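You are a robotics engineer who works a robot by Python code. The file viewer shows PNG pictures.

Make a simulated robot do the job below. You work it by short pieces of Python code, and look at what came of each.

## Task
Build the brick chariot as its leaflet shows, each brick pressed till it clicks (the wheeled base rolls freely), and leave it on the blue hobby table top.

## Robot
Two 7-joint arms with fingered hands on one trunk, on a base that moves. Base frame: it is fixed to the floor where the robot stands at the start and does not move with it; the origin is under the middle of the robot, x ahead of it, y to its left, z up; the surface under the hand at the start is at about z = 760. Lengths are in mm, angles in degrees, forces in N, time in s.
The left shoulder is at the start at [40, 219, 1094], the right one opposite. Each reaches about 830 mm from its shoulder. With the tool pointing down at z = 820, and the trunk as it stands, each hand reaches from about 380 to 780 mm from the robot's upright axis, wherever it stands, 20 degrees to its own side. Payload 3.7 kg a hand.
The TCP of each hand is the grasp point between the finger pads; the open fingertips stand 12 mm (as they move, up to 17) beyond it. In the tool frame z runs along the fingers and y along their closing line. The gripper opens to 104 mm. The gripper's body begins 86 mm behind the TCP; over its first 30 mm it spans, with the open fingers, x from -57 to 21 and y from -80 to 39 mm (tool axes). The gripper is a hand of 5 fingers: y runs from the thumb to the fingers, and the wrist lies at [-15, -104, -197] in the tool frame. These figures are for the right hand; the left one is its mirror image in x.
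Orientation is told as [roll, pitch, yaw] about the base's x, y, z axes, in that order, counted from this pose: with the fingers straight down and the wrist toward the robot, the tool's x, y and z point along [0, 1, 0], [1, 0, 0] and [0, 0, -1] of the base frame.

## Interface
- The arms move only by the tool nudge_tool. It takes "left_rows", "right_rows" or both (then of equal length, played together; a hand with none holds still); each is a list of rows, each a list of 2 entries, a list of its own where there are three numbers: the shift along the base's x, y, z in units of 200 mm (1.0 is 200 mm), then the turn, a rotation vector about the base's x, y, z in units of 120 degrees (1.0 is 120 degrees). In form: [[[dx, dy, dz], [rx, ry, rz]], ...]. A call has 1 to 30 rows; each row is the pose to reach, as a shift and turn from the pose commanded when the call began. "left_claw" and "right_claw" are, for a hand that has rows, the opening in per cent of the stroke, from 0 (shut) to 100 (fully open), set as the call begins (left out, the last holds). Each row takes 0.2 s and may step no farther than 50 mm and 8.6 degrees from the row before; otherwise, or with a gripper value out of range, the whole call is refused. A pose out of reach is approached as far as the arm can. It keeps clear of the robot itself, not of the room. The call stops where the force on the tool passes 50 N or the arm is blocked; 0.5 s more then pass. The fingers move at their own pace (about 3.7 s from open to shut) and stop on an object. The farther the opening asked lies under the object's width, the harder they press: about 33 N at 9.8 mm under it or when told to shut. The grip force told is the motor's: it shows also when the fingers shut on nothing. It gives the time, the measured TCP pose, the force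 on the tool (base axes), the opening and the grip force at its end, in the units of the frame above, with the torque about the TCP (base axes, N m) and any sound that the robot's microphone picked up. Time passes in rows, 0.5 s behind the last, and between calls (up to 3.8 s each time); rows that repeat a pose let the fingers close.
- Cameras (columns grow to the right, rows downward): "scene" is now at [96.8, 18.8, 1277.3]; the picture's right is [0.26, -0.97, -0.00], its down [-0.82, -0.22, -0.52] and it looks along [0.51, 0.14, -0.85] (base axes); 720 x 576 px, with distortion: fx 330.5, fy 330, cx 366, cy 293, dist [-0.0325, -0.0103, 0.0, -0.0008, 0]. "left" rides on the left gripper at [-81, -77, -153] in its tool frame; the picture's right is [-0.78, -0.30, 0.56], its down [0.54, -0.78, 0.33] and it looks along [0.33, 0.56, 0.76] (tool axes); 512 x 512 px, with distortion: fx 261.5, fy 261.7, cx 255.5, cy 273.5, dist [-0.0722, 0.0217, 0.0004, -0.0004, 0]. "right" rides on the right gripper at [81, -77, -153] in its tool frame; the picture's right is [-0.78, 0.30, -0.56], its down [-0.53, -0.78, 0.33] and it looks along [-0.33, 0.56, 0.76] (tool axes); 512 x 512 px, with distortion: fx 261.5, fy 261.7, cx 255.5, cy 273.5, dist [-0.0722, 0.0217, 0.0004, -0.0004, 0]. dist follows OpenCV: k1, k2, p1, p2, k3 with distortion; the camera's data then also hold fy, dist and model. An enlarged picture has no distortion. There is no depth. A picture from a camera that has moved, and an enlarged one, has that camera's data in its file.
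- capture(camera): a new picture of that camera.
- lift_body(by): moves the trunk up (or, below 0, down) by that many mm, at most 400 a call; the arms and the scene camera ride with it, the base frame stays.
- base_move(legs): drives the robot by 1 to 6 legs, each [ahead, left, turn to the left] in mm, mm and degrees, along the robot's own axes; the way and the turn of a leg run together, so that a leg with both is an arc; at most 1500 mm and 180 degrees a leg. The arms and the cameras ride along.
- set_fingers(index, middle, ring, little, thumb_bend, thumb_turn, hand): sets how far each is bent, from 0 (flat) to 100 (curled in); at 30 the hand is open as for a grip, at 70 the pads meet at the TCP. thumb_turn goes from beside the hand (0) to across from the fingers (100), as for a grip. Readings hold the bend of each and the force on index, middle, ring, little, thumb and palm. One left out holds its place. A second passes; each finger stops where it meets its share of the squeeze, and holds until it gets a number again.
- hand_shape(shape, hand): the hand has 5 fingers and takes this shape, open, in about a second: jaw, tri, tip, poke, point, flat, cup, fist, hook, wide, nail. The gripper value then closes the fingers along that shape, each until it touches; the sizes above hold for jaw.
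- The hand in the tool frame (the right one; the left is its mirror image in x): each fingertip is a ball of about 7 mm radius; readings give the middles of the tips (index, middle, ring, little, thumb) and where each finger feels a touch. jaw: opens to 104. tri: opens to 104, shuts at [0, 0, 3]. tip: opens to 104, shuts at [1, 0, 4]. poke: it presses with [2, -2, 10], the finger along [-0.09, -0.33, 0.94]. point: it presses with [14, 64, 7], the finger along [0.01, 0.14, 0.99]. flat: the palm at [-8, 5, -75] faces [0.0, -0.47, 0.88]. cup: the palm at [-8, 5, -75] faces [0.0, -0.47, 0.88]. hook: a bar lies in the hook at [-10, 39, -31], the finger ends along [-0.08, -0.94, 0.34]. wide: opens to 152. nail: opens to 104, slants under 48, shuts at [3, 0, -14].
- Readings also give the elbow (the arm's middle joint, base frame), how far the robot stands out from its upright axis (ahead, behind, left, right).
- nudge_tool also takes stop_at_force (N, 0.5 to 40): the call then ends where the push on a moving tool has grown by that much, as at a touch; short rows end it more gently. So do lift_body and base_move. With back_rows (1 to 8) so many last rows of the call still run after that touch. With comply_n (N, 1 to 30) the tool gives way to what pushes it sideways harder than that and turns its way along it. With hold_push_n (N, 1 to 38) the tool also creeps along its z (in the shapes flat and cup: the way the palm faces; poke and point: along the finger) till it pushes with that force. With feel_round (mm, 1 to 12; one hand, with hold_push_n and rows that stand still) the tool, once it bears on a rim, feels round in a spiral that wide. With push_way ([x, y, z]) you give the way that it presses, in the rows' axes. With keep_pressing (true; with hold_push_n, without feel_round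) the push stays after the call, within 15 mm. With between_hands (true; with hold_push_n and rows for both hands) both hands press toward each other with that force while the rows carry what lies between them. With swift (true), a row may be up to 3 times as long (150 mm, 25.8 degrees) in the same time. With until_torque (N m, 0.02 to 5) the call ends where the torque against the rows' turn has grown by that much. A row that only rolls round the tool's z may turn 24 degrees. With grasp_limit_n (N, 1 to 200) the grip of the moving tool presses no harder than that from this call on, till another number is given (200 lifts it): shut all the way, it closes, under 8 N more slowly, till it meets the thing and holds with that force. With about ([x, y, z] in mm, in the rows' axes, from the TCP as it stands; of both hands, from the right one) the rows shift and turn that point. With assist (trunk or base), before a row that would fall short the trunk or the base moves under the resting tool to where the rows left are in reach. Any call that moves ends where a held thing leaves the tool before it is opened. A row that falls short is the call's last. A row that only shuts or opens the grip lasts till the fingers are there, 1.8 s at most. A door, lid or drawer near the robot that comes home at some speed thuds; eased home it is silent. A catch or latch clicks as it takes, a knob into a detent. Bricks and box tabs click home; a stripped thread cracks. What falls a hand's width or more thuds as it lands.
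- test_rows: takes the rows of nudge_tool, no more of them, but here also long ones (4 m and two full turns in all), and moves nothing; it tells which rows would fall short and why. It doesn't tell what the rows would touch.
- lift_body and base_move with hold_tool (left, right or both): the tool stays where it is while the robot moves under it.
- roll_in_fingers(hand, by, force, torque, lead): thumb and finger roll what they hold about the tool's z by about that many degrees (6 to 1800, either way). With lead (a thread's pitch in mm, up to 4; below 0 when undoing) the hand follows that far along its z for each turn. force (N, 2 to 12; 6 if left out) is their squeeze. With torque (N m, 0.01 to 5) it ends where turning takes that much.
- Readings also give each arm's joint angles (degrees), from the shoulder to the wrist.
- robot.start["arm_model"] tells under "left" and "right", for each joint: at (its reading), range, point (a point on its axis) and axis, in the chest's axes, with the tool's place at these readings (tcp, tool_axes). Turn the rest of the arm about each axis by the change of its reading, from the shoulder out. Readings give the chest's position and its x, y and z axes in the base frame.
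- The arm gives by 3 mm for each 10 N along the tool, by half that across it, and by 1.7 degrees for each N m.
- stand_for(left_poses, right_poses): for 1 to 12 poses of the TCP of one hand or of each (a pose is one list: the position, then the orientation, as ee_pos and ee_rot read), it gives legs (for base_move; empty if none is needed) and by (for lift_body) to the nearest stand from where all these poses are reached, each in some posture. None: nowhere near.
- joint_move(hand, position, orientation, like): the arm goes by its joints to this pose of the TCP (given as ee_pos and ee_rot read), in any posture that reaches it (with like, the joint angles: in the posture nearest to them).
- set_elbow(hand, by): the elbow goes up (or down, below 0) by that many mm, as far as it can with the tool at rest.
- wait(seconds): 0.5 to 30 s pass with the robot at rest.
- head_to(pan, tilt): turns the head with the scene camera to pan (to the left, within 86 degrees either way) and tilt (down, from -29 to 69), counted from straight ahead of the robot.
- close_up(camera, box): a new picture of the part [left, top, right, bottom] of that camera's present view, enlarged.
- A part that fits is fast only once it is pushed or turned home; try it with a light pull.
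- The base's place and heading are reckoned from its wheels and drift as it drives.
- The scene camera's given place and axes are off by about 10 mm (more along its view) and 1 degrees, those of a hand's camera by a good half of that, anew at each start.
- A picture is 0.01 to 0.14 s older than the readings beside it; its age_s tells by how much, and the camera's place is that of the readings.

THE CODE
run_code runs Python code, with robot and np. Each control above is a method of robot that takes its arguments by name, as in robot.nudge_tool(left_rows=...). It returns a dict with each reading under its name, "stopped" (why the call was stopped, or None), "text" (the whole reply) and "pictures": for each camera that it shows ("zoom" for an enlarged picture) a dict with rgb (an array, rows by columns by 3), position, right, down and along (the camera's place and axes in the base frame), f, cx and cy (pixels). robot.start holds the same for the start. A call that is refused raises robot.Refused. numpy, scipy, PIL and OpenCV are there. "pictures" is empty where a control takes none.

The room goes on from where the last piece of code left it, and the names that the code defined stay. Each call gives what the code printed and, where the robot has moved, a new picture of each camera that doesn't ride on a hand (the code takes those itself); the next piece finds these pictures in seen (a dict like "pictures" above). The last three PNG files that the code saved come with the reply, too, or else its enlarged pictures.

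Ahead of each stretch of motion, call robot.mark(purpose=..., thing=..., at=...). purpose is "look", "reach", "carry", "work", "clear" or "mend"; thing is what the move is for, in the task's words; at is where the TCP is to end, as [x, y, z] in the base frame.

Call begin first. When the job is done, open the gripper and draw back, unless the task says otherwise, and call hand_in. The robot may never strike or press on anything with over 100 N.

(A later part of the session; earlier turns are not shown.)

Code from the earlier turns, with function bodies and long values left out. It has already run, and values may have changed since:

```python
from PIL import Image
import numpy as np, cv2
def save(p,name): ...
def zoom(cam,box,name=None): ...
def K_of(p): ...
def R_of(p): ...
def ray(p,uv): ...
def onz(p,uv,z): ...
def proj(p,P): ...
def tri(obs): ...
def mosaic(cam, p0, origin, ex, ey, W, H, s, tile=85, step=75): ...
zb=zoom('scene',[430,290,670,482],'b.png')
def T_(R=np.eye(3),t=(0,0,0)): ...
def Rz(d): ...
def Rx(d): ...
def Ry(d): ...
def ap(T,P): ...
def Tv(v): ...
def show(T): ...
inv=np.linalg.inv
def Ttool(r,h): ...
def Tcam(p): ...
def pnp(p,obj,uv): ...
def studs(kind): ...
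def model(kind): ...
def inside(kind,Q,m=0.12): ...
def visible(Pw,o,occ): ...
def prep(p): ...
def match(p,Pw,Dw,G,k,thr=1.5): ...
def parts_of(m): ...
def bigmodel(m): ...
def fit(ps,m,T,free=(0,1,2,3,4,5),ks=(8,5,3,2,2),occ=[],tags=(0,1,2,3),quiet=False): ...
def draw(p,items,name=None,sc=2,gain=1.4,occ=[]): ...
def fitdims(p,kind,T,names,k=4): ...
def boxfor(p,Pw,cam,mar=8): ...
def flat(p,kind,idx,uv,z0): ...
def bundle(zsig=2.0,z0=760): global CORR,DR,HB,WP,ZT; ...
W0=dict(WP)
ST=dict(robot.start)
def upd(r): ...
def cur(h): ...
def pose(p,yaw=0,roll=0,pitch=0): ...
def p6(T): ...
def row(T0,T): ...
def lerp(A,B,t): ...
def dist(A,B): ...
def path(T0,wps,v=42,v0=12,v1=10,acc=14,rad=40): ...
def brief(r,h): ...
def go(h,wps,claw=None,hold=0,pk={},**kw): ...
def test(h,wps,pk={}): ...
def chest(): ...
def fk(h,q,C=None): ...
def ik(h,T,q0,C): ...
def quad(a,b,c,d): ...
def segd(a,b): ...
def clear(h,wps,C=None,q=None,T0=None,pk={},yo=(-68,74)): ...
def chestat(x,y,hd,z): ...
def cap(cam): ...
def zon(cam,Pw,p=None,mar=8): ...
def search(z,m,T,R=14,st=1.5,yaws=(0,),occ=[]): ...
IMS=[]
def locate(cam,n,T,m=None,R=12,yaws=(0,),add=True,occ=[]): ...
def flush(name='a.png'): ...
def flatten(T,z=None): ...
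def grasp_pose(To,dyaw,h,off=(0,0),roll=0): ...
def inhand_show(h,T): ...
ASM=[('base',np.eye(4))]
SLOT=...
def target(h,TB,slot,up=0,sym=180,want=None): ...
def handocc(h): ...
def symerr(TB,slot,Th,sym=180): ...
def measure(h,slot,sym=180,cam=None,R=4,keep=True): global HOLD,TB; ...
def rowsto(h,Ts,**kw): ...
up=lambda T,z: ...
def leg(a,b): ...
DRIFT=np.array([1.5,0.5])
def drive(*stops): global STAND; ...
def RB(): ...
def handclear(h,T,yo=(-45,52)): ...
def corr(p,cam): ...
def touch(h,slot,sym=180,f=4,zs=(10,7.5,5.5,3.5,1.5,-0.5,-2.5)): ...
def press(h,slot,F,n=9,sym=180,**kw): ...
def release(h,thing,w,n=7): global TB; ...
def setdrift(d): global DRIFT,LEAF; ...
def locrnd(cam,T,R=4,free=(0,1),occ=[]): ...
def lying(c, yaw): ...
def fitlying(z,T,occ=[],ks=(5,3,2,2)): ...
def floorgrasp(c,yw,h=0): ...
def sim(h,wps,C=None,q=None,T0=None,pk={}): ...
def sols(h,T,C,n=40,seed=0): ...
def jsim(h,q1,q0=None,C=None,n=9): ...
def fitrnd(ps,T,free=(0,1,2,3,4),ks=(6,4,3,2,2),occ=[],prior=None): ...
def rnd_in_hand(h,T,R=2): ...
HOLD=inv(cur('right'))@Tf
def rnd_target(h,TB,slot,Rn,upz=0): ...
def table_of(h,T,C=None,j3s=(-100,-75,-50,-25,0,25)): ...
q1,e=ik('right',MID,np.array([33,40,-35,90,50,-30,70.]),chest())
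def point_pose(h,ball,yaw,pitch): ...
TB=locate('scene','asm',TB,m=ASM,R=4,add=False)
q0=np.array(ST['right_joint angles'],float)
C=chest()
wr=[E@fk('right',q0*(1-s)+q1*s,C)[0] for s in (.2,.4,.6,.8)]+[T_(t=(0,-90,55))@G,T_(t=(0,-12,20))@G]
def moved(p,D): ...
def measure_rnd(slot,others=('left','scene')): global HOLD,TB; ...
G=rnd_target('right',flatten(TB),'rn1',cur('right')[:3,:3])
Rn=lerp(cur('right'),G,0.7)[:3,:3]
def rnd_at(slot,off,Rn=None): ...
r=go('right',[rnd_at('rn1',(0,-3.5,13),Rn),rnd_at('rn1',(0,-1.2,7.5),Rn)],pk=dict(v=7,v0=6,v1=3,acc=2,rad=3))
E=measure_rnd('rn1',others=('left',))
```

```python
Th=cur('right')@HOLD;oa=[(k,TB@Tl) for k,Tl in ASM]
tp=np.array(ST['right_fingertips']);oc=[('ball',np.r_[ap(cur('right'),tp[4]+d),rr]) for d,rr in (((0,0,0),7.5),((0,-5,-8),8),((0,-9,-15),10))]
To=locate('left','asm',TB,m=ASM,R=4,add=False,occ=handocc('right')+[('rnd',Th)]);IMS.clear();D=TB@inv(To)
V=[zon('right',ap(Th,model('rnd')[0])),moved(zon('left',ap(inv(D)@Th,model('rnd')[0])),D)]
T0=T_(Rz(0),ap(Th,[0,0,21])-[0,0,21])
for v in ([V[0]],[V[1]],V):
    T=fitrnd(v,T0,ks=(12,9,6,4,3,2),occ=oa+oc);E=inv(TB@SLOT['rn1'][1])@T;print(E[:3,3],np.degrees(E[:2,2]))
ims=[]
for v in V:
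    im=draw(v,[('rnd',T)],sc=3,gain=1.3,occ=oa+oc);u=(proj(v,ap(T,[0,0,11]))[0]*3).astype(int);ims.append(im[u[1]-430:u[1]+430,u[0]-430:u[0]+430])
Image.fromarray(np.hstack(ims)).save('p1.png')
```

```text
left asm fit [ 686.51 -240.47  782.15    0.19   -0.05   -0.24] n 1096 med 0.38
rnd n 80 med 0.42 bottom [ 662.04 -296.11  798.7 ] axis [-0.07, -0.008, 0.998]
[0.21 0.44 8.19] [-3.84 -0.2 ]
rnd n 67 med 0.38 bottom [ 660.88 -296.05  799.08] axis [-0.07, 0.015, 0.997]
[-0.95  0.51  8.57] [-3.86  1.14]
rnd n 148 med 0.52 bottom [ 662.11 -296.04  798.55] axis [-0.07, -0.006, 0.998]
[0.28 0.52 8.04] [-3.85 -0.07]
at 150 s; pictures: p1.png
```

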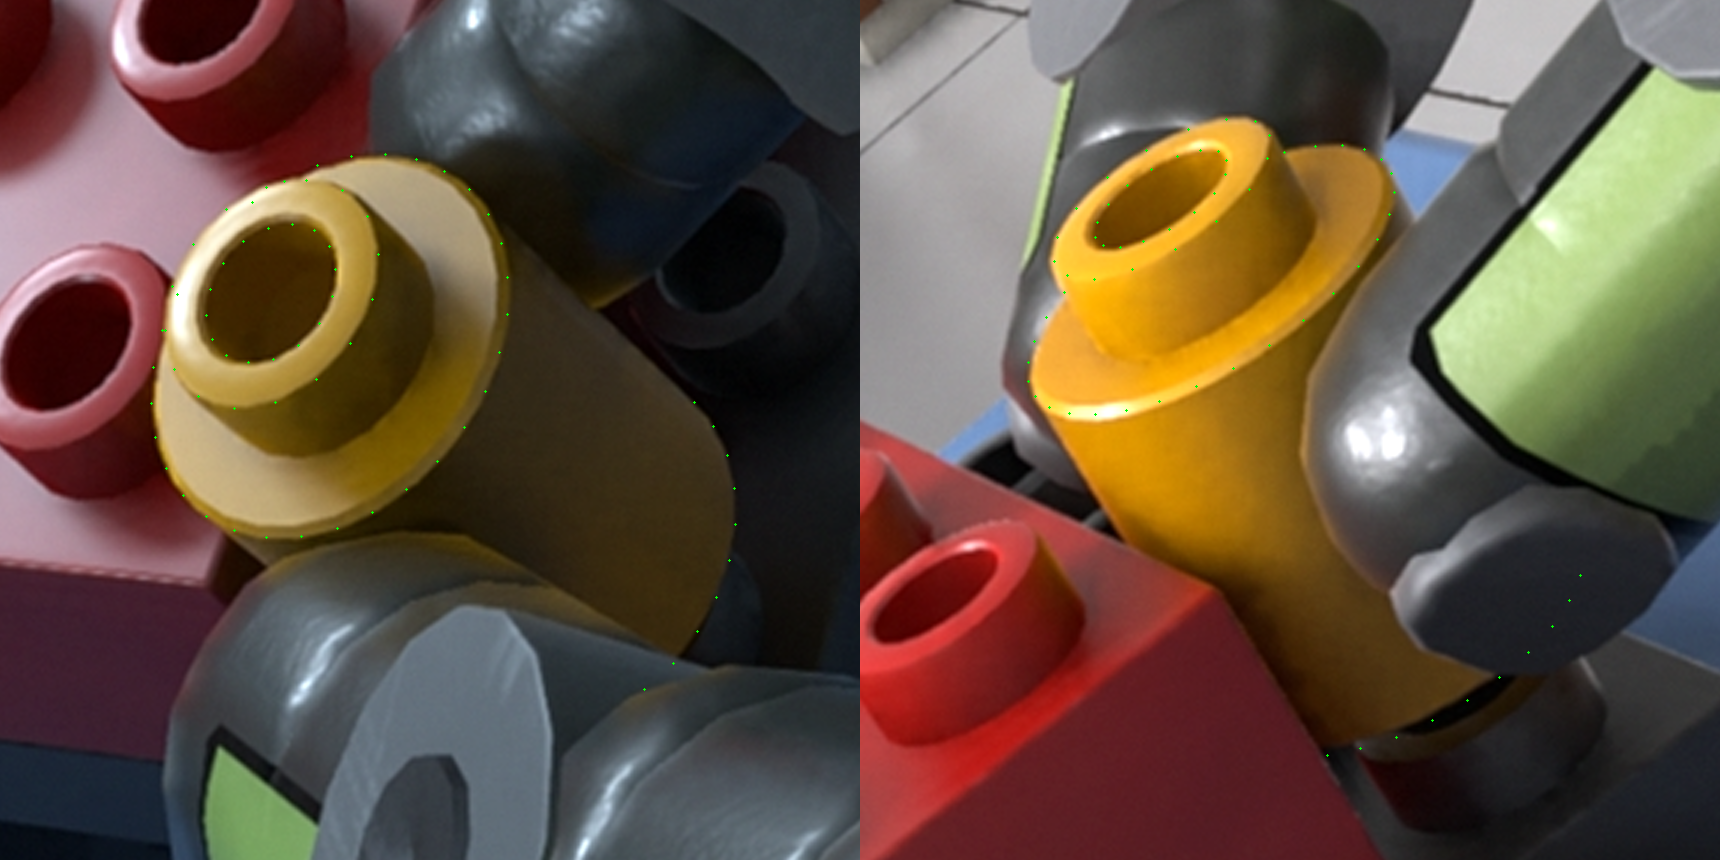

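```python
Rn=Ry(2.5)@cur('right')[:3,:3]
robot.mark(purpose='work',thing='yellow round brick',at=rnd_at('rn1',(0,0,0),Rn)[:3,3].tolist())
r=rowsto('right',[rnd_at('rn1',(0.2,-0.5,z),Rn) for z in (7,5.5,4,2.5,1)],stop_at_force=2.5)
E=measure_rnd('rn1',others=('left',));flush('p1.png')
```

```text
t 151.1 stopped None pos [663.8, -301.7, 808.7] [64.4, 1.6, 0.1] F [-0.1, -0.8, 3.0] w 7.1 gf 6.8 elbow [402.8, -716.4, 974.7]
    {'left_still pressing with': 6, 'left_touch': [[-17.7, 66.8, 6.0], None, None, None, None], 'right_touch': [[1.6, 4.1, 5.0], None, None, None, [0.3, -11.6, 3.9]], "right joints allow a turn about the tool's z of": [110.0, -60.0]}
rnd n 75 med 0.31 bottom [ 661.16 -295.09  795.48] axis [-0.002, -0.017, 1.0]
   in tool: point 13 up [ 2.67 -2.65  5.8 ] axis [ 0.89 -0.03 -0.45]
right asm fit [ 685.49 -239.09  782.57    0.27   -0.04   -0.29] n 963 med 0.35
  one view [-0.04 -0.06  3.59]
left asm fit [ 686.23 -240.19  782.68    0.15   -0.11   -0.17] n 1062 med 0.37
rnd n 133 med 0.50 bottom [ 661.22 -294.99  794.82] axis [0.006, -0.001, 1.0]
  round vs slot [0.02 0.04 2.93] tilt deg [0.41 0.24]
at 151 s; pictures: scene, p1.png
```

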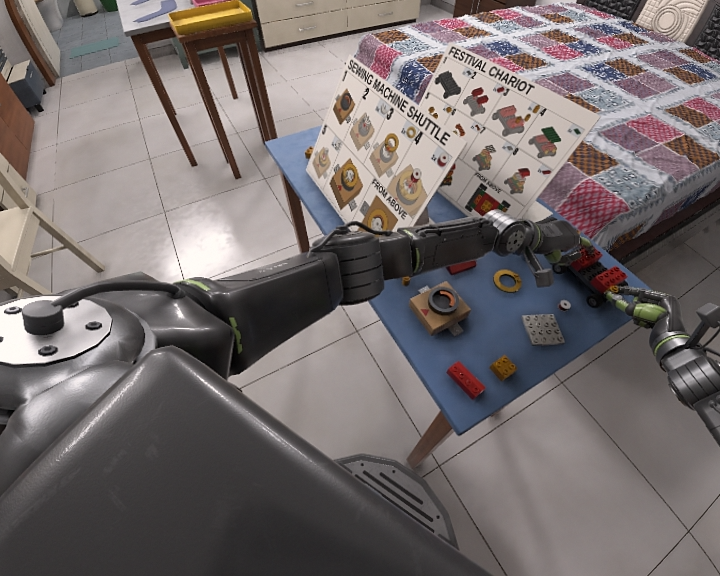

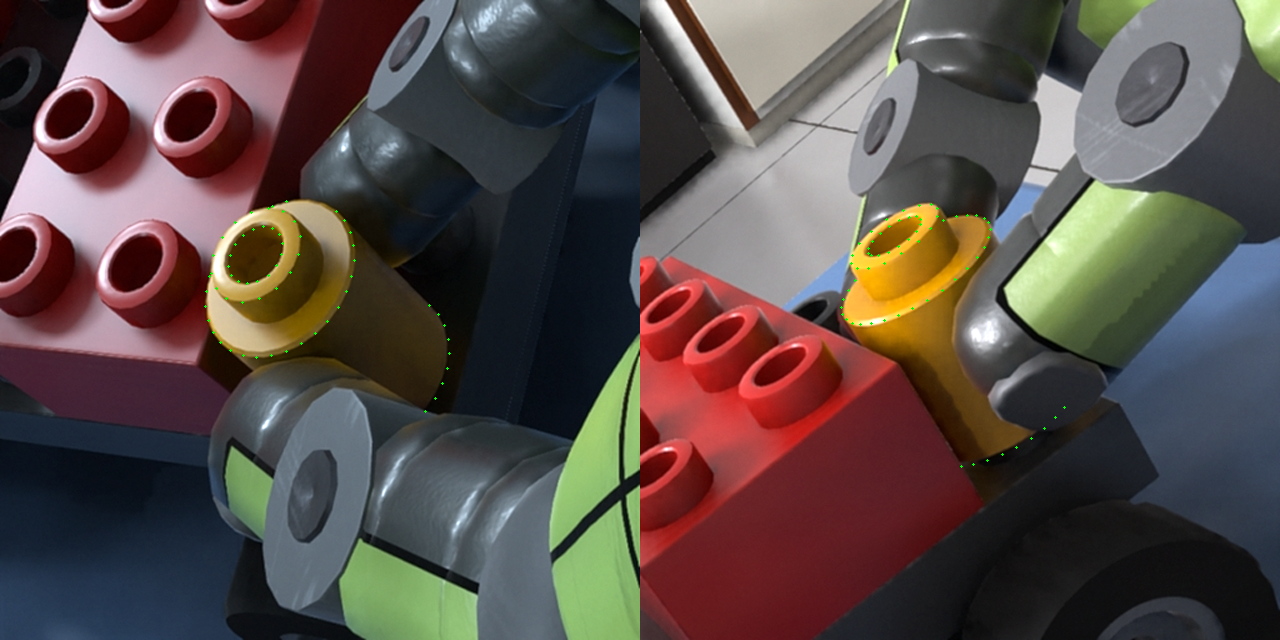

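```python
r=rowsto('right',[cur('right')]*8,hold_push_n=8,push_way=[0,0,-1],grasp_limit_n=10,right_claw=0);print(r['right_finger forces'],r['left_force'])
E=measure_rnd('rn1',others=('left',));flush('p1.png')
```

```text
t 153.2 stopped None pos [664.1, -303.4, 805.9] [64.7, 1.3, 0.2] F [-0.9, -0.9, 7.6] w 5.7 gf 10.0 elbow [399.0, -716.2, 971.1]
    {'left_mean force': [-0.46, 0.17, 5.67], 'left_still pressing with': 6, 'left_touch': [[-17.6, 67.7, 4.4], None, None, None, None], 'right_mean force': [0.34, -0.08, 6.23], 'right_touch': [[-0.1, 6.0, 7.4], None, None, None, [0.3, -11.4, 4.6]], "right joints allow a turn about the tool's z of": [110.0, -60.0]}
[15.4, 0.0, 0.0, 0.1, 11.1, 0.0] [0.6, 0.6, 5.8]
rnd n 69 med 0.39 bottom [ 661.12 -296.22  792.54] axis [0.04, -0.02, 0.999]
   in tool: point 13 up [ 2.76 -2.41  6.35] axis [ 0.9   0.02 -0.45]
right asm fit [ 685.41 -240.5   782.43    0.23   -0.16   -0.32] n 974 med 0.36
  one view [0.05 0.18 0.81]
left asm fit [ 686.09 -239.81  782.45    0.24   -0.06   -0.22] n 1081 med 0.37
rnd n 119 med 0.44 bottom [ 660.86 -296.56  792.25] axis [0.057, 0.005, 0.998]
  round vs slot [-0.21 -0.15  0.52] tilt deg [3.4  0.53]
at 153 s; pictures: scene, p1.png
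```

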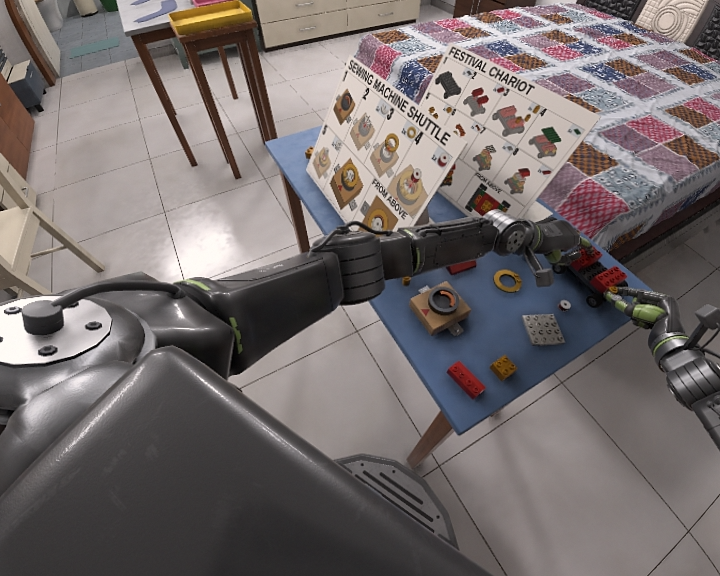

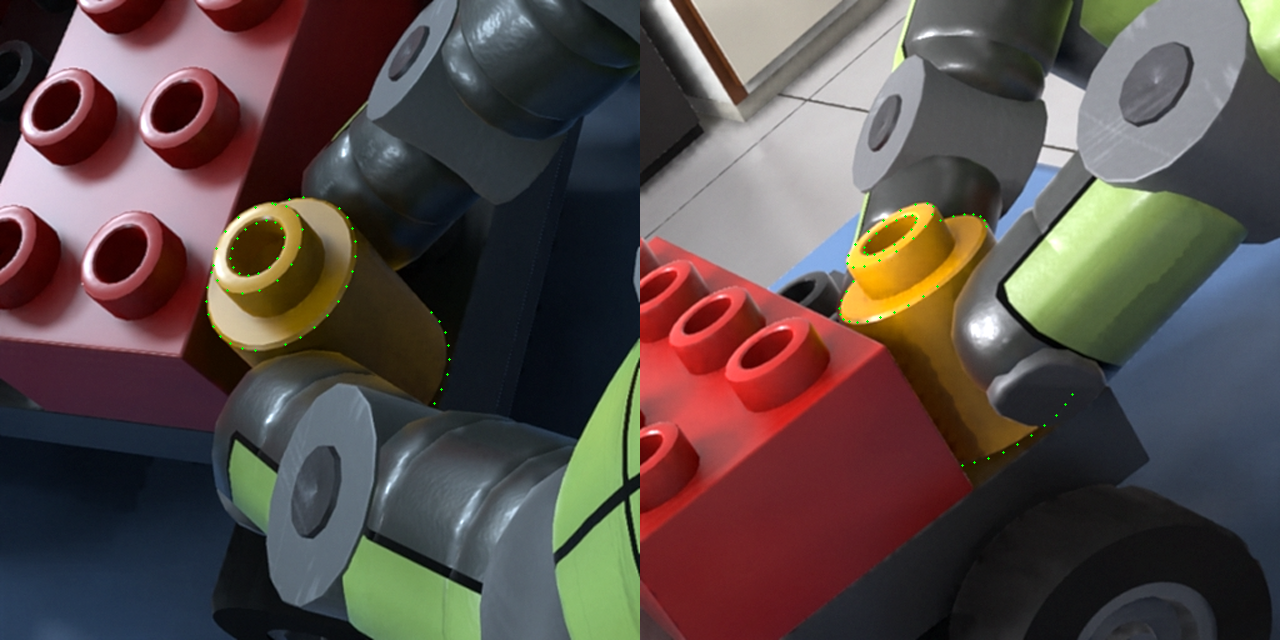

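```python
c=cur('right');pb=(c@HOLD)[:3,3]
def about(c,p,R): return T_(t=p)@T_(R)@T_(t=-np.array(p))@c
r=rowsto('right',[about(c,pb,Ry(a)) for a in (-1.5,-3,-3,-3,-3,-3)],hold_push_n=11,push_way=[0,0,-1]);print(r['right_finger forces'],r['left_force'])
E=measure_rnd('rn1',others=('left',));flush('p1.png')
```

```text
t 154.7 stopped None pos [664.4, -303.9, 802.9] [64.9, -1.8, 0.1] F [-1.6, -1.0, 9.9] w 6.6 gf 10.2 elbow [389.1, -712.1, 954.5]
    {'left_mean force': [0.06, 0.87, 5.49], 'left_still pressing with': 6, 'left_touch': [[-17.2, 66.9, 4.7], None, None, None, None], 'right_mean force': [-0.03, -0.73, 8.91], 'right_touch': [[1.9, 4.5, 5.6], None, None, None, [2.5, -11.0, 4.2]], "right joints allow a turn about the tool's z of": [110.0, -60.0], 'heard': 'click'}
[12.5, 0.1, 0.0, 0.0, 11.2, 0.0] [0.3, 0.7, 5.9]
rnd n 70 med 0.35 bottom [ 662.06 -296.33  791.03] axis [-0.016, -0.027, 1.0]
   in tool: point 13 up [ 4.34 -2.5   5.94] axis [ 0.89  0.02 -0.45]
right asm fit [ 686.35 -240.29  781.36    0.37   -0.02   -0.25] n 961 med 0.34
  one view [-0.05 -0.08  0.45]
left asm fit [ 686.2  -239.38  782.71    0.09   -0.03   -0.08] n 1071 med 0.38
rnd n 128 med 0.55 bottom [ 662.34 -296.01  790.49] axis [-0.017, -0.018, 1.0]
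  round vs slot [ 0.23  0.24 -0.1 ] tilt deg [-0.95 -0.65]
at 155 s; pictures: scene, p1.png
```

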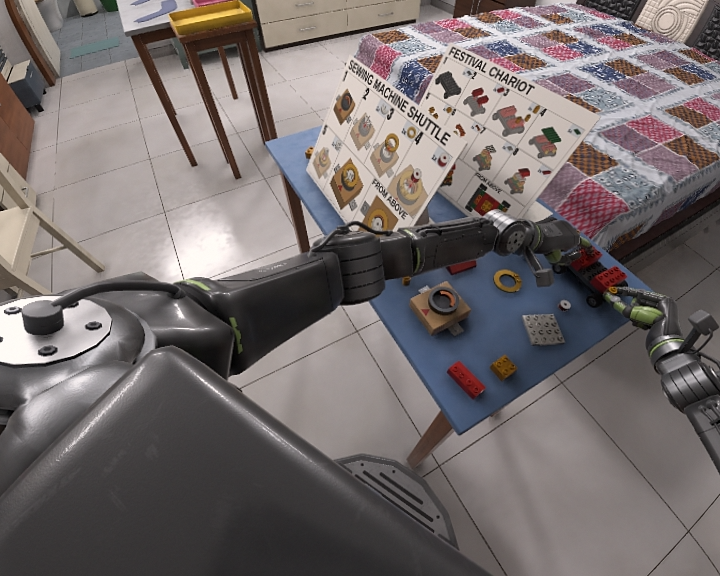

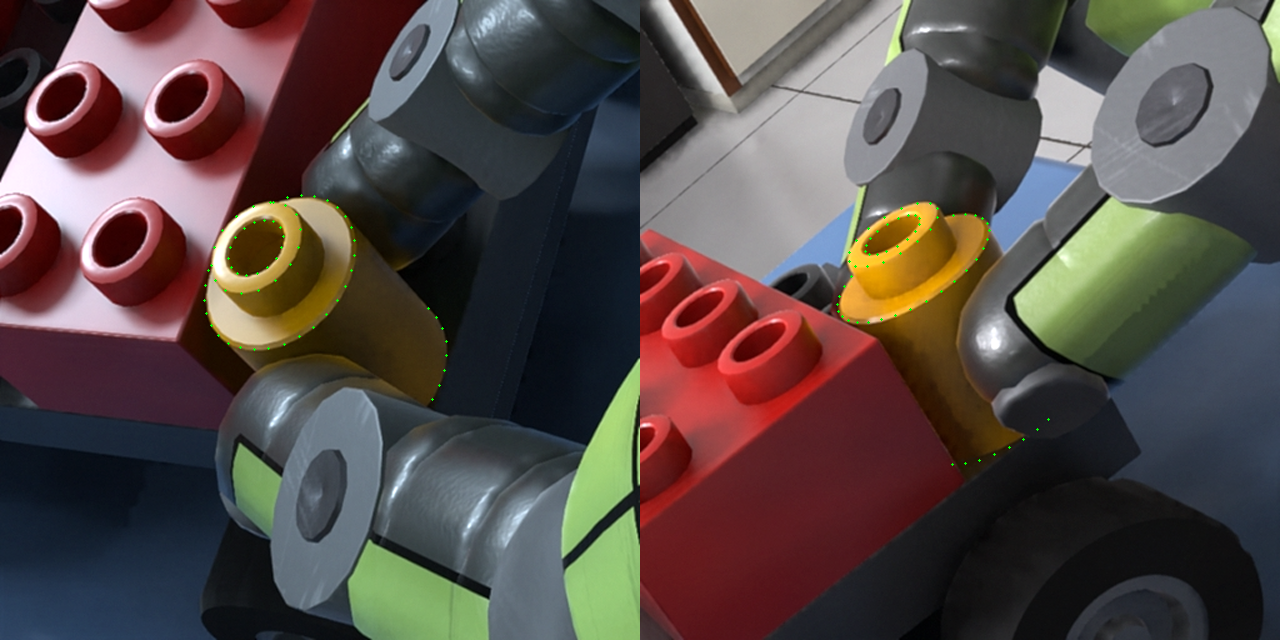

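```python
ASM.append(SLOT['rn1'])
c=cur('right');robot.mark(purpose='clear',thing='yellow round brick',at=(c[:3,3]+[0,-40,40]).tolist())
r=rowsto('right',[c]*5,hold_push_n=1,push_way=[0,0,-1])
r=go('right',[],claw=30,hold=2);print(r['right_finger forces'])
Tr1=locrnd('scene',T_(t=np.r_[W0['r1'][:2,3]+DRIFT,ZT]),R=6)
zs=corr(zoom('scene',[375,250,495,346],'p1.png'),'scene');IMS.clear()
save(zb,'p2.png')
```

```text
t 155.9 stopped None pos [664.1, -304.3, 804.1] [64.5, -1.5, 0.1] F [0.8, 0.3, 3.1] w 6.6 gf 10.3 elbow [388.8, -714.8, 961.3]
    {'left_mean force': [-0.71, 0.64, 5.63], 'left_still pressing with': 6, 'left_touch': [[-18.4, 66.4, 5.0], None, None, None, None], 'right_mean force': [0.2, -0.53, 5.04], 'right_touch': [[2.4, 3.9, 5.0], None, None, None, [1.6, -11.1, 4.8]], "right joints allow a turn about the tool's z of": [110.0, -60.0]}
t 157.4 stopped None pos [664.0, -304.0, 804.2] [64.3, -1.7, 0.0] F [-0.2, -0.1, 0.1] w 28.8 gf 0.1 elbow [388.8, -714.8, 961.3]
    {'left_mean force': [-1.49, 0.01, 5.99], 'left_still pressing with': 6, 'left_touch': [[-17.6, 66.4, 4.2], None, None, None, None], 'right_mean force': [0.04, -0.22, 0.87], "right joints allow a turn about the tool's z of": [110.0, -60.0]}
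[0.0, 0.0, 0.0, 0.1, 0.1, 0.0]
scene rnd fit [332.93 -61.93 760.     0.     0.     0.  ] n 62 med 0.34
at 157 s; pictures: scene, p1.png, p2.png
```

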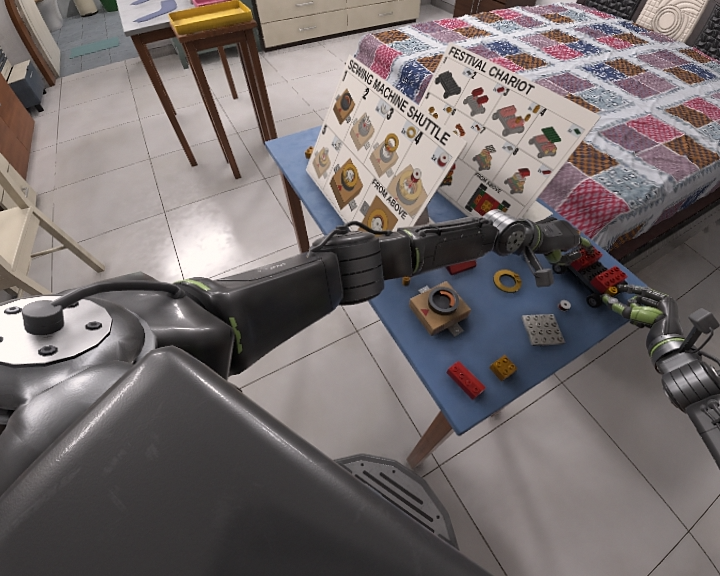

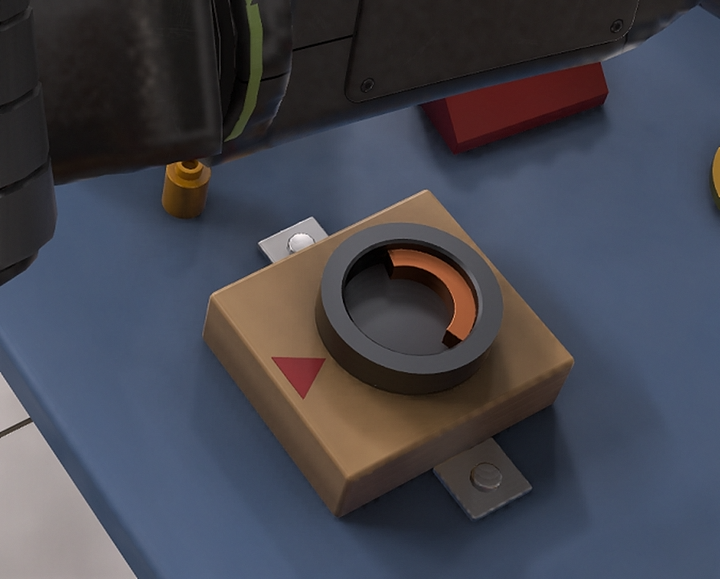

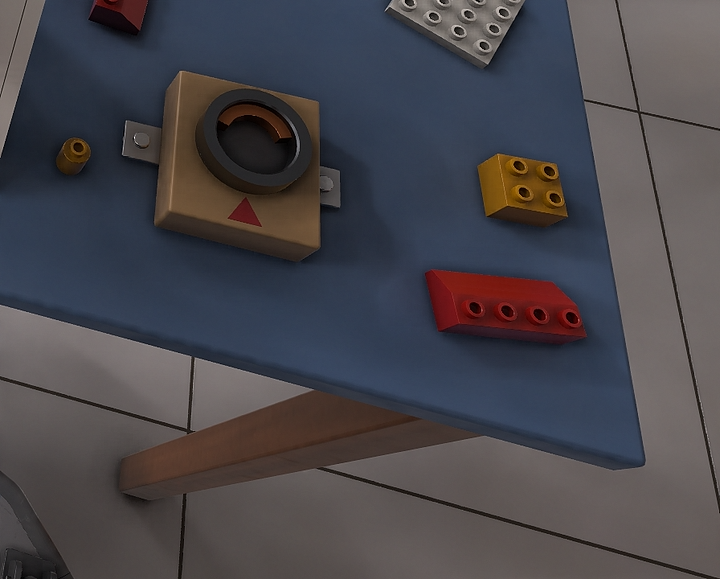

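```python
zbc=moved(corr(zb,'scene'),T_(t=np.r_[DRIFT,0]))
print('ring top',tri([(zs,(411,297)),(zbc,(259,133))]),'corner',tri([(zs,(212,294)),(zbc,(168,212))]),tri([(zs,(428,191)),(zbc,(182,70))]))
def pinch_pose(P,yaw,roll,pitch=0):
    G=pose((0,0,0),yaw,roll,pitch);G[:3,3]=np.array(P)-G[:3,:3]@[0.3,-0.3,3.5];return G
c=cur('right');cl=cur('left')
for yw,ro in ((20,8),(30,10),(35,12)):
    G1=pinch_pose(Tr1[:3,3]+[0,0,14],yw,ro)
    wr=[T_(t=(0,-30,32))@c,pose((560,-360,870),15,30),pose((380,-160,870),yw,ro),T_(t=(0,-15,60))@G1,G1]
    print(yw,ro);clear('right',wr,yo=(-38,44));test('right',wr)
for Lp in (pose((560,-160,1090),-10,0,-25),pose((500,-60,1120),-10,0,-10)):
    wl=[up(cl,60),pose((580,-180,1020),-10,0,-25),Lp];clear('left',wl);test('left',wl)
```

```text
ring top (array([ 359.4 , -152.42,  802.72]), [1.3, 1.3]) corner (array([ 309.24, -113.46,  785.77]), [0.4, 0.4]) (array([ 397.44, -112.76,  787.45]), [0.7, 0.7])
20 8
{'fing': 20, 'thumb': 27, 'body': 20, 'cam': 114, 'upper': 341, 'fore': 141, 'ik': 0} q [  70.  -19. -103.   59.   37.  -72.  104.] elbow [ 329. -409. 1049.] wrist [ 250. -138.  971.]
19 rows: right hand would fall short: row 13, 14, 15, 16, 17, 18, 19 (row 13: the arm would meet the other arm; short by 14.0 mm and 1.0 degrees; the last pose is in reach with the trunk moved by -200.0 mm; with assist the robot looks for a place from which the rows are in reach)
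right fingertips at the last pose, as now bent (base frame): [[355.0, -54.0, 774.0], [335.0, -77.0, 824.0], [337.0, -95.0, 831.0], [340.0, -107.0, 835.0], [312.0, -69.0, 775.0]]
30 10
{'fing': 16, 'thumb': 28, 'body': 16, 'cam': 120, 'upper': 353, 'fore': 142, 'ik': 0} q [  71.  -14. -103.   64.   37.  -65.   98.] elbow [ 350. -427. 1050.] wrist [ 268. -157.  969.]
19 rows: right hand would fall short: row 13, 14, 15, 16, 17, 18, 19 (row 13: the arm would meet the other arm; short by 19.0 mm and 2.0 degrees; the last pose is in reach with the trunk moved by -200.0 mm; with assist the robot looks for a place from which the rows are in reach)
right fingertips at the last pose, as now bent (base frame): [[353.0, -50.0, 774.0], [338.0, -78.0, 824.0], [344.0, -96.0, 830.0], [349.0, -107.0, 833.0], [313.0, -73.0, 775.0]]
35 12
{'fing': 14, 'thumb': 28, 'body': 15, 'cam': 122, 'upper': 362, 'fore': 142, 'ik': 0} q [  71.  -11. -103.   67.   37.  -60.   95.] elbow [ 361. -438. 1049.] wrist [ 280. -168.  967.]
19 rows: right hand would fall short: row 13, 14, 15, 16, 17, 18, 19 (row 13: the arm would meet the other arm; short by 21.0 mm and 2.0 degrees; the last pose is in reach with the trunk moved by -200.0 mm; with assist the robot looks for a place from which the rows are in reach)
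right fingertips at the last pose, as now bent (base frame): [[352.0, -48.0, 774.0], [341.0, -79.0, 823.0], [348.0, -96.0, 828.0], [354.0, -107.0, 832.0], [315.0, -75.0, 775.0]]
{'fing': 95, 'thumb': 91, 'body': 54, 'cam': 193, 'upper': 185, 'fore': 66, 'ik': 0} q [ 75.  21. -51.  83.  57. -59.  12.] elbow [ 141.  -35. 1086.] wrist [ 387. -114. 1225.]
10 rows: every row is in reach
left fingertips at the last pose, as now bent (base frame): [[612.0, -184.0, 1110.0], [531.0, -146.0, 1135.0], [529.0, -130.0, 1138.0], [529.0, -118.0, 1143.0], [572.0, -180.0, 1122.0]]
{'fing': 95, 'thumb': 66, 'body': 54, 'cam': 193, 'upper': 185, 'fore': 66, 'ik': 0} q [ 84.  28. -49.  72.  72. -77.  -2.] elbow [ 121.   -9. 1138.] wrist [ 368.  -21. 1296.]
13 rows: every row is in reach
left fingertips at the last pose, as now bent (base frame): [[556.0, -85.0, 1125.0], [485.0, -48.0, 1170.0], [484.0, -33.0, 1175.0], [485.0, -21.0, 1180.0], [521.0, -82.0, 1146.0]]
at 157 s; pictures: scene
```

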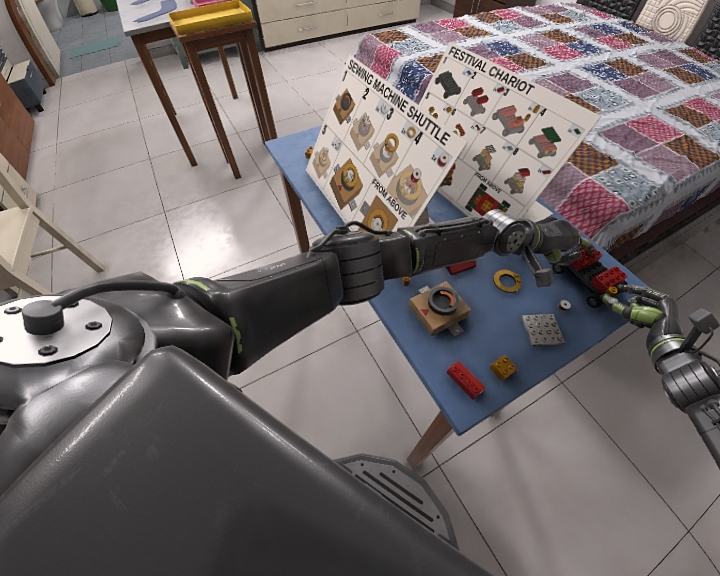

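```python
def go2(wl,wr,pl={},pr={},check=True,**kw):
    Tl,Tr_=cur('left'),cur('right');A,B=path(Tl,wl,**pl),path(Tr_,wr,**pr);n=max(len(A),len(B));A+=[A[-1]]*(n-len(A));B+=[B[-1]]*(n-len(B))
    a=dict(left_rows=[row(Tl,T) for T in A],right_rows=[row(Tr_,T) for T in B])
    t=robot.test_rows(**a);print(n,'rows',t['text'].split('\n')[0]);assert 'every row is in reach' in t or not check
    r=upd(robot.nudge_tool(**a,**kw));brief(r,'left');brief(r,'right');return r
G1=pinch_pose(Tr1[:3,3]+[0,0,14],25,9)
robot.mark(purpose='reach',thing='second yellow round brick',at=G1[:3,3].tolist())
wl=[up(cl,60),pose((580,-180,1020),-10,0,-25),pose((520,-90,1115),-10,0,-15)]
wr=[T_(t=(0,-30,32))@c,pose((560,-360,870),15,30),pose((375,-150,865),25,9),T_(t=(0,-10,50))@G1]
r=go2(wl,wr,pl=dict(v0=4,acc=8),pr=dict(v0=8,rad=60));print(r['right_joint angles'],r['right_fingertips'])
T=rnd_in_hand('right',Tr1,R=4)
Tr1=locrnd('right',T_(t=T[:3,3]),R=1,free=(0,1,2),occ=handocc('right'))
TB=locate('left','asm',TB,m=ASM,R=6,add=False);flush('p1.png')
```

```text
18 rows every row is in reach
t 162.2 stopped None pos [519.9, -90.0, 1109.5] [0.2, -14.1, -10.1] F [0.0, -0.7, 0.5] w 0.1 gf 0.0 elbow [124.9, -11.3, 1127.3]
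    {"left joints allow a turn about the tool's z of": [60.0, -130.0], "right joints allow a turn about the tool's z of": [20.0, -70.0]}
t 162.2 stopped None pos [335.3, -70.2, 826.8] [9.2, 0.2, 24.8] F [0.0, -0.3, 0.5] w 28.2 gf 0.0 elbow [360.1, -434.9, 1054.7]
    {"left joints allow a turn about the tool's z of": [60.0, -130.0], "right joints allow a turn about the tool's z of": [20.0, -70.0]}
[71.3, -11.7, -93.4, 72.2, 34.5, -78.3, 98.3] [[0.3, 22.4, 3.8], [-8.6, -4.5, -48.1], [-25.2, -7.2, -55.9], [-35.7, -8.5, -62.3], [0.5, -22.8, 2.6]]
rnd n 107 med 0.23 bottom [333.99 -60.7  759.73] axis [-0.008, 0.001, 1.0]
   in tool: point 13 up [ 0.49  2.89 54.64] axis [ 0.16 -0.01 -0.99]
right rnd fit [334.51 -60.78 757.94   0.     0.     0.  ] n 81 med 0.41
left asm fit [ 686.86 -238.32  781.99   -0.01   -0.13   -0.29] n 1490 med 0.25
at 162 s; pictures: scene, p1.png
```

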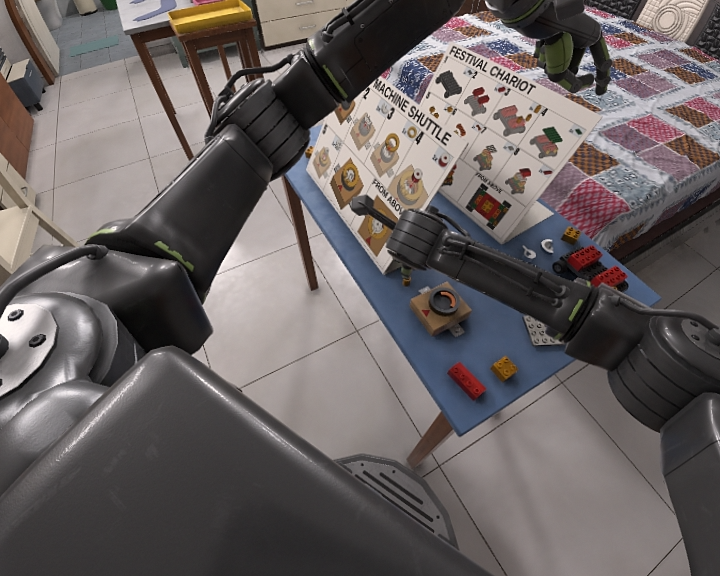

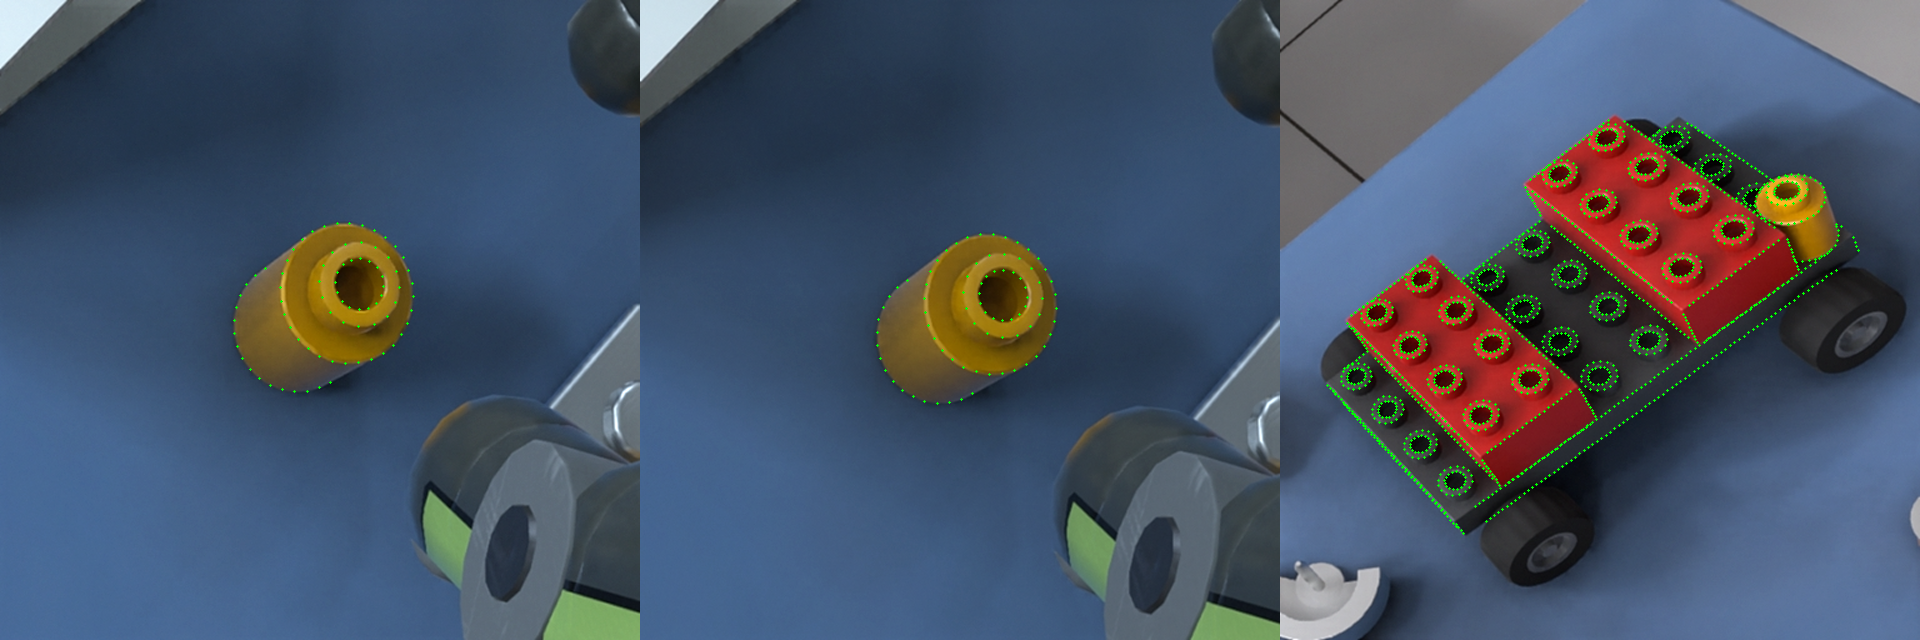

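```python
G1=pinch_pose(T[:3,3]+[0,0,14.3],25,9,-2)
r=go('right',[T_(t=(0,-1,20))@G1,G1],pk=dict(v=16,v1=5,acc=6))
T=rnd_in_hand('right',T,R=3);e=ap(inv(cur('right'))@T,[0,0,14.3]);print(e)
if fitrnd.n>55 and abs(e[0]-0.3)<1.2 and abs(e[1])<2.5 and abs(e[2]-3.5)<1.5:
    r=go('right',[],claw=0,hold=5,grasp_limit_n=8);print(r['right_finger forces'],r['right_fingertips'])
    T=rnd_in_hand('right',T,R=3);HOLD=inv(cur('right'))@T
flush('p1.png')
```

```text
t 163.7 stopped None pos [332.1, -61.5, 777.7] [8.8, -1.9, 24.8] F [-0.1, -0.6, 1.1] w 28.2 gf 0.1 elbow [335.0, -431.5, 1008.1]
    {"right joints allow a turn about the tool's z of": [10.0, -60.0]}
rnd n 97 med 0.19 bottom [331.89 -60.63 761.03] axis [-0.018, 0.003, 1.0]
   in tool: point 13 up [ 0.47 -0.14  3.58] axis [ 0.16  0.02 -0.99]
[ 0.65 -0.12  2.5 ]
t 165.8 stopped None pos [332.0, -61.6, 777.7] [8.8, -1.9, 24.8] F [0.4, -0.6, -0.1] w 10.0 gf 7.7 elbow [335.0, -431.5, 1008.1]
    {'left_mean force': [-0.12, -0.14, 0.0], 'right_mean force': [-0.11, 0.02, -0.07], 'right_touch': [[0.9, 6.8, 4.0], None, None, None, [1.8, -7.6, 3.1]], "right joints allow a turn about the tool's z of": [10.0, -60.0]}
[7.4, 0.0, 0.1, 0.0, 7.5, 0.1] [[1.3, 12.5, 4.0], [-7.7, -3.3, -56.6], [-25.0, -5.1, -64.9], [-36.6, -6.2, -70.3], [0.3, -13.8, 3.7]]
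rnd n 80 med 0.35 bottom [332.12 -60.58 760.46] axis [-0.005, -0.001, 1.0]
   in tool: point 13 up [0.27 0.34 4.14] axis [ 0.15  0.03 -0.99]
at 166 s; pictures: scene, p1.png
```

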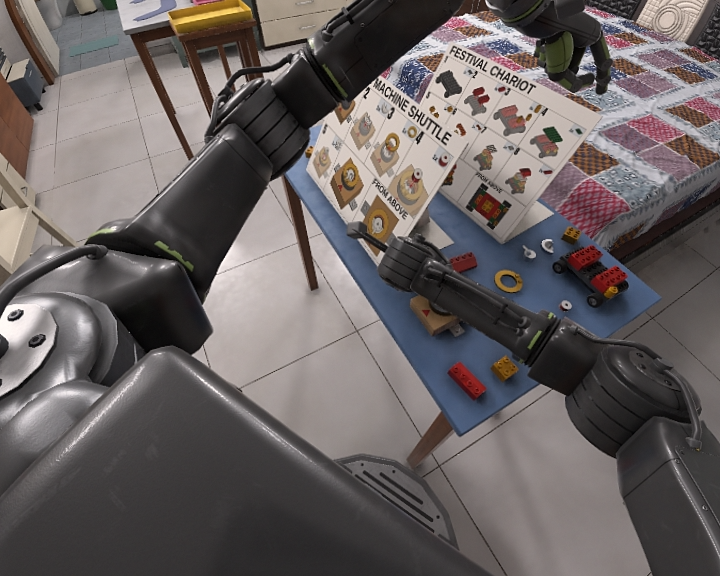

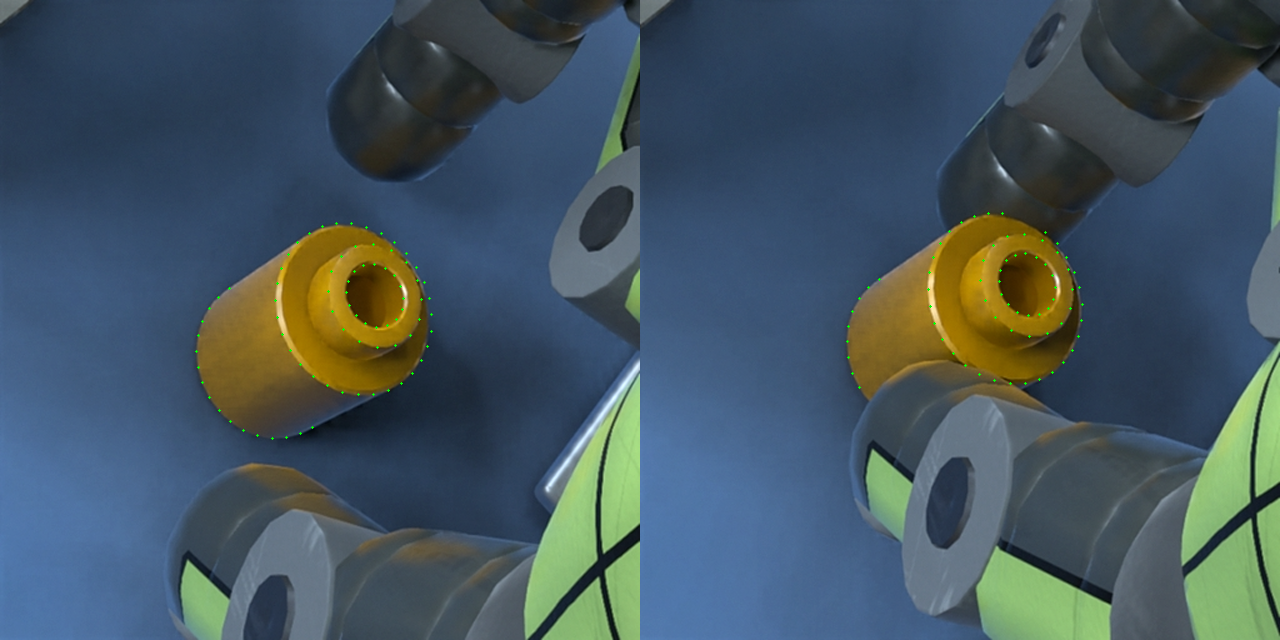

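```python
def spheres(h,T,q,C):
    m=np.array([-1,1,1] if h=='left' else [1,1,1]);p=fk(h,q,C)[1];tp=np.array(ST[h+'_fingertips'])
    S=[np.r_[ap(T,m*a),r] for a,r in (([86,-85,-164],28),([35,-85,-170],14),([-15,-104,-197],42),([-15,-65,-148],35),([-15,-30,-110],42),([-15,8,-80],42),([10,30,-45],16))]
    S+=[np.r_[ap(T,t),12] for t in tp]+[np.r_[p[3]*(1-s)+p[5]*s,48] for s in np.linspace(0,1,7)]+[np.r_[p[1]*(1-s)+p[3]*s,60] for s in np.linspace(.3,1,5)]
    return np.array(S)
def pair(A,B):
    C=chest();ql=np.array(ST['left_joint angles'],float);qr=np.array(ST['right_joint angles'],float);out=[]
    for a,b in zip(A,B):
        ql,_=ik('left',a,ql,C);qr,_=ik('right',b,qr,C);X,Y=spheres('left',a,ql,C),spheres('right',b,qr,C)
        out.append(round((np.linalg.norm(X[:,None,:3]-Y[None,:,:3],axis=2)-X[:,None,3]-Y[None,:,3]).min()))
    return out
TB=flatten(TB,782);c=cur('right');cl=cur('left')
G=rnd_target('right',TB,'rn2',pose((0,0,0),0,9)[:3,:3]);print(p6(G))
GL=point_pose('left',ap(TB,(0,32,37)),-10,25)
wr=[T_(t=(0,-6,50))@c,pose((375,-150,860),25,9),pose((560,-400,865),10,9),T_(t=(-20,-70,40))@G,T_(t=(0,-6,26))@G]
wl=[pose((580,-175,1020),-10,0,-25),up(GL,70),up(GL,14)]
B=path(c,wr,v0=8,rad=60);A=path(cl,wl);A=[cl]*6+A;n=max(len(A),len(B));A+=[A[-1]]*(n-len(A));B+=[B[-1]]*(n-len(B))
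d=pair(A+[GL],B+[up(G,-4)]);print(n,d)
a=dict(left_rows=[row(cl,X) for X in A],right_rows=[row(c,X) for X in B]);t=robot.test_rows(**a);print(t['text'][:300]);clear('right',wr,yo=(-38,44))
if 'every row is in reach' in t and min(d)>12:
    robot.mark(purpose='carry',thing='second yellow round brick',at=G[:3,3].tolist())
    r=upd(robot.nudge_tool(**a));brief(r,'left');brief(r,'right')
    T=rnd_in_hand('right',cur('right')@HOLD,R=2)
    TBl=locate('left','asm',TB,m=ASM,R=5,add=False);flush('p1.png');print('ball in base',ap(inv(TBl)@cur('left'),[-14.3,64,-2.5]))
```

```text
[710.1177272502791, -295.34362104829216, 808.839341767061, 8.88315602372346, -1.6438716856704039, 0.0016762992799535686]
18 [108, 91, 81, 100, 118, 143, 157, 134, 102, 71, 51, 52, 57, 67, 94, 97, 80, 71, 64]
every row is in reach
left fingertips at the last pose, as now bent (base frame): [[686.0, -206.0, 830.0], [604.0, -168.0, 853.0], [602.0, -152.0, 856.0], [602.0, -140.0, 861.0], [645.0, -202.0, 841.0]]
right fingertips at the last pose, as now bent (base frame): [[723.0, -301.0, 832.0], [706.0, -32
{'fing': 17, 'thumb': 27, 'body': 17, 'cam': 129, 'upper': 355, 'fore': 154, 'ik': 0} q [ 71.  22. -78.  56.  39. -61.  76.] elbow [ 447. -594. 1061.] wrist [ 600. -347. 1024.]
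t 170.5 stopped None pos [632.8, -182.6, 804.0] [-0.2, -24.6, -10.1] F [0.2, 0.1, -1.0] w 0.1 gf 0.1 elbow [169.0, -124.4, 990.0]
    {'right_touch': [[1.2, 7.1, 4.1], None, None, None, [0.1, -9.1, 3.6]], "left joints allow a turn about the tool's z of": [0.0, 0.0], "right joints allow a turn about the tool's z of": [40.0, -50.0]}
t 170.5 stopped None pos [710.1, -303.4, 835.4] [9.0, -1.8, 0.4] F [-0.2, 0.0, 0.0] w 8.6 gf 7.8 elbow [448.8, -601.5, 1055.6]
    {'right_touch': [[1.2, 7.1, 4.1], None, None, None, [0.1, -9.1, 3.6]], "left joints allow a turn about the tool's z of": [0.0, 0.0], "right joints allow a turn about the tool's z of": [40.0, -50.0]}
rnd n 74 med 0.29 bottom [ 711.13 -302.36  817.66] axis [-0.018, 0.003, 1.0]
   in tool: point 13 up [0.35 0.66 4.67] axis [ 0.16  0.01 -0.99]
left asm fit [ 685.8  -238.86  782.      0.06   -0.13   -0.31] n 1184 med 0.36
ball in base [ 0.68 32.23 50.92]
at 171 s; pictures: scene, p1.png
```

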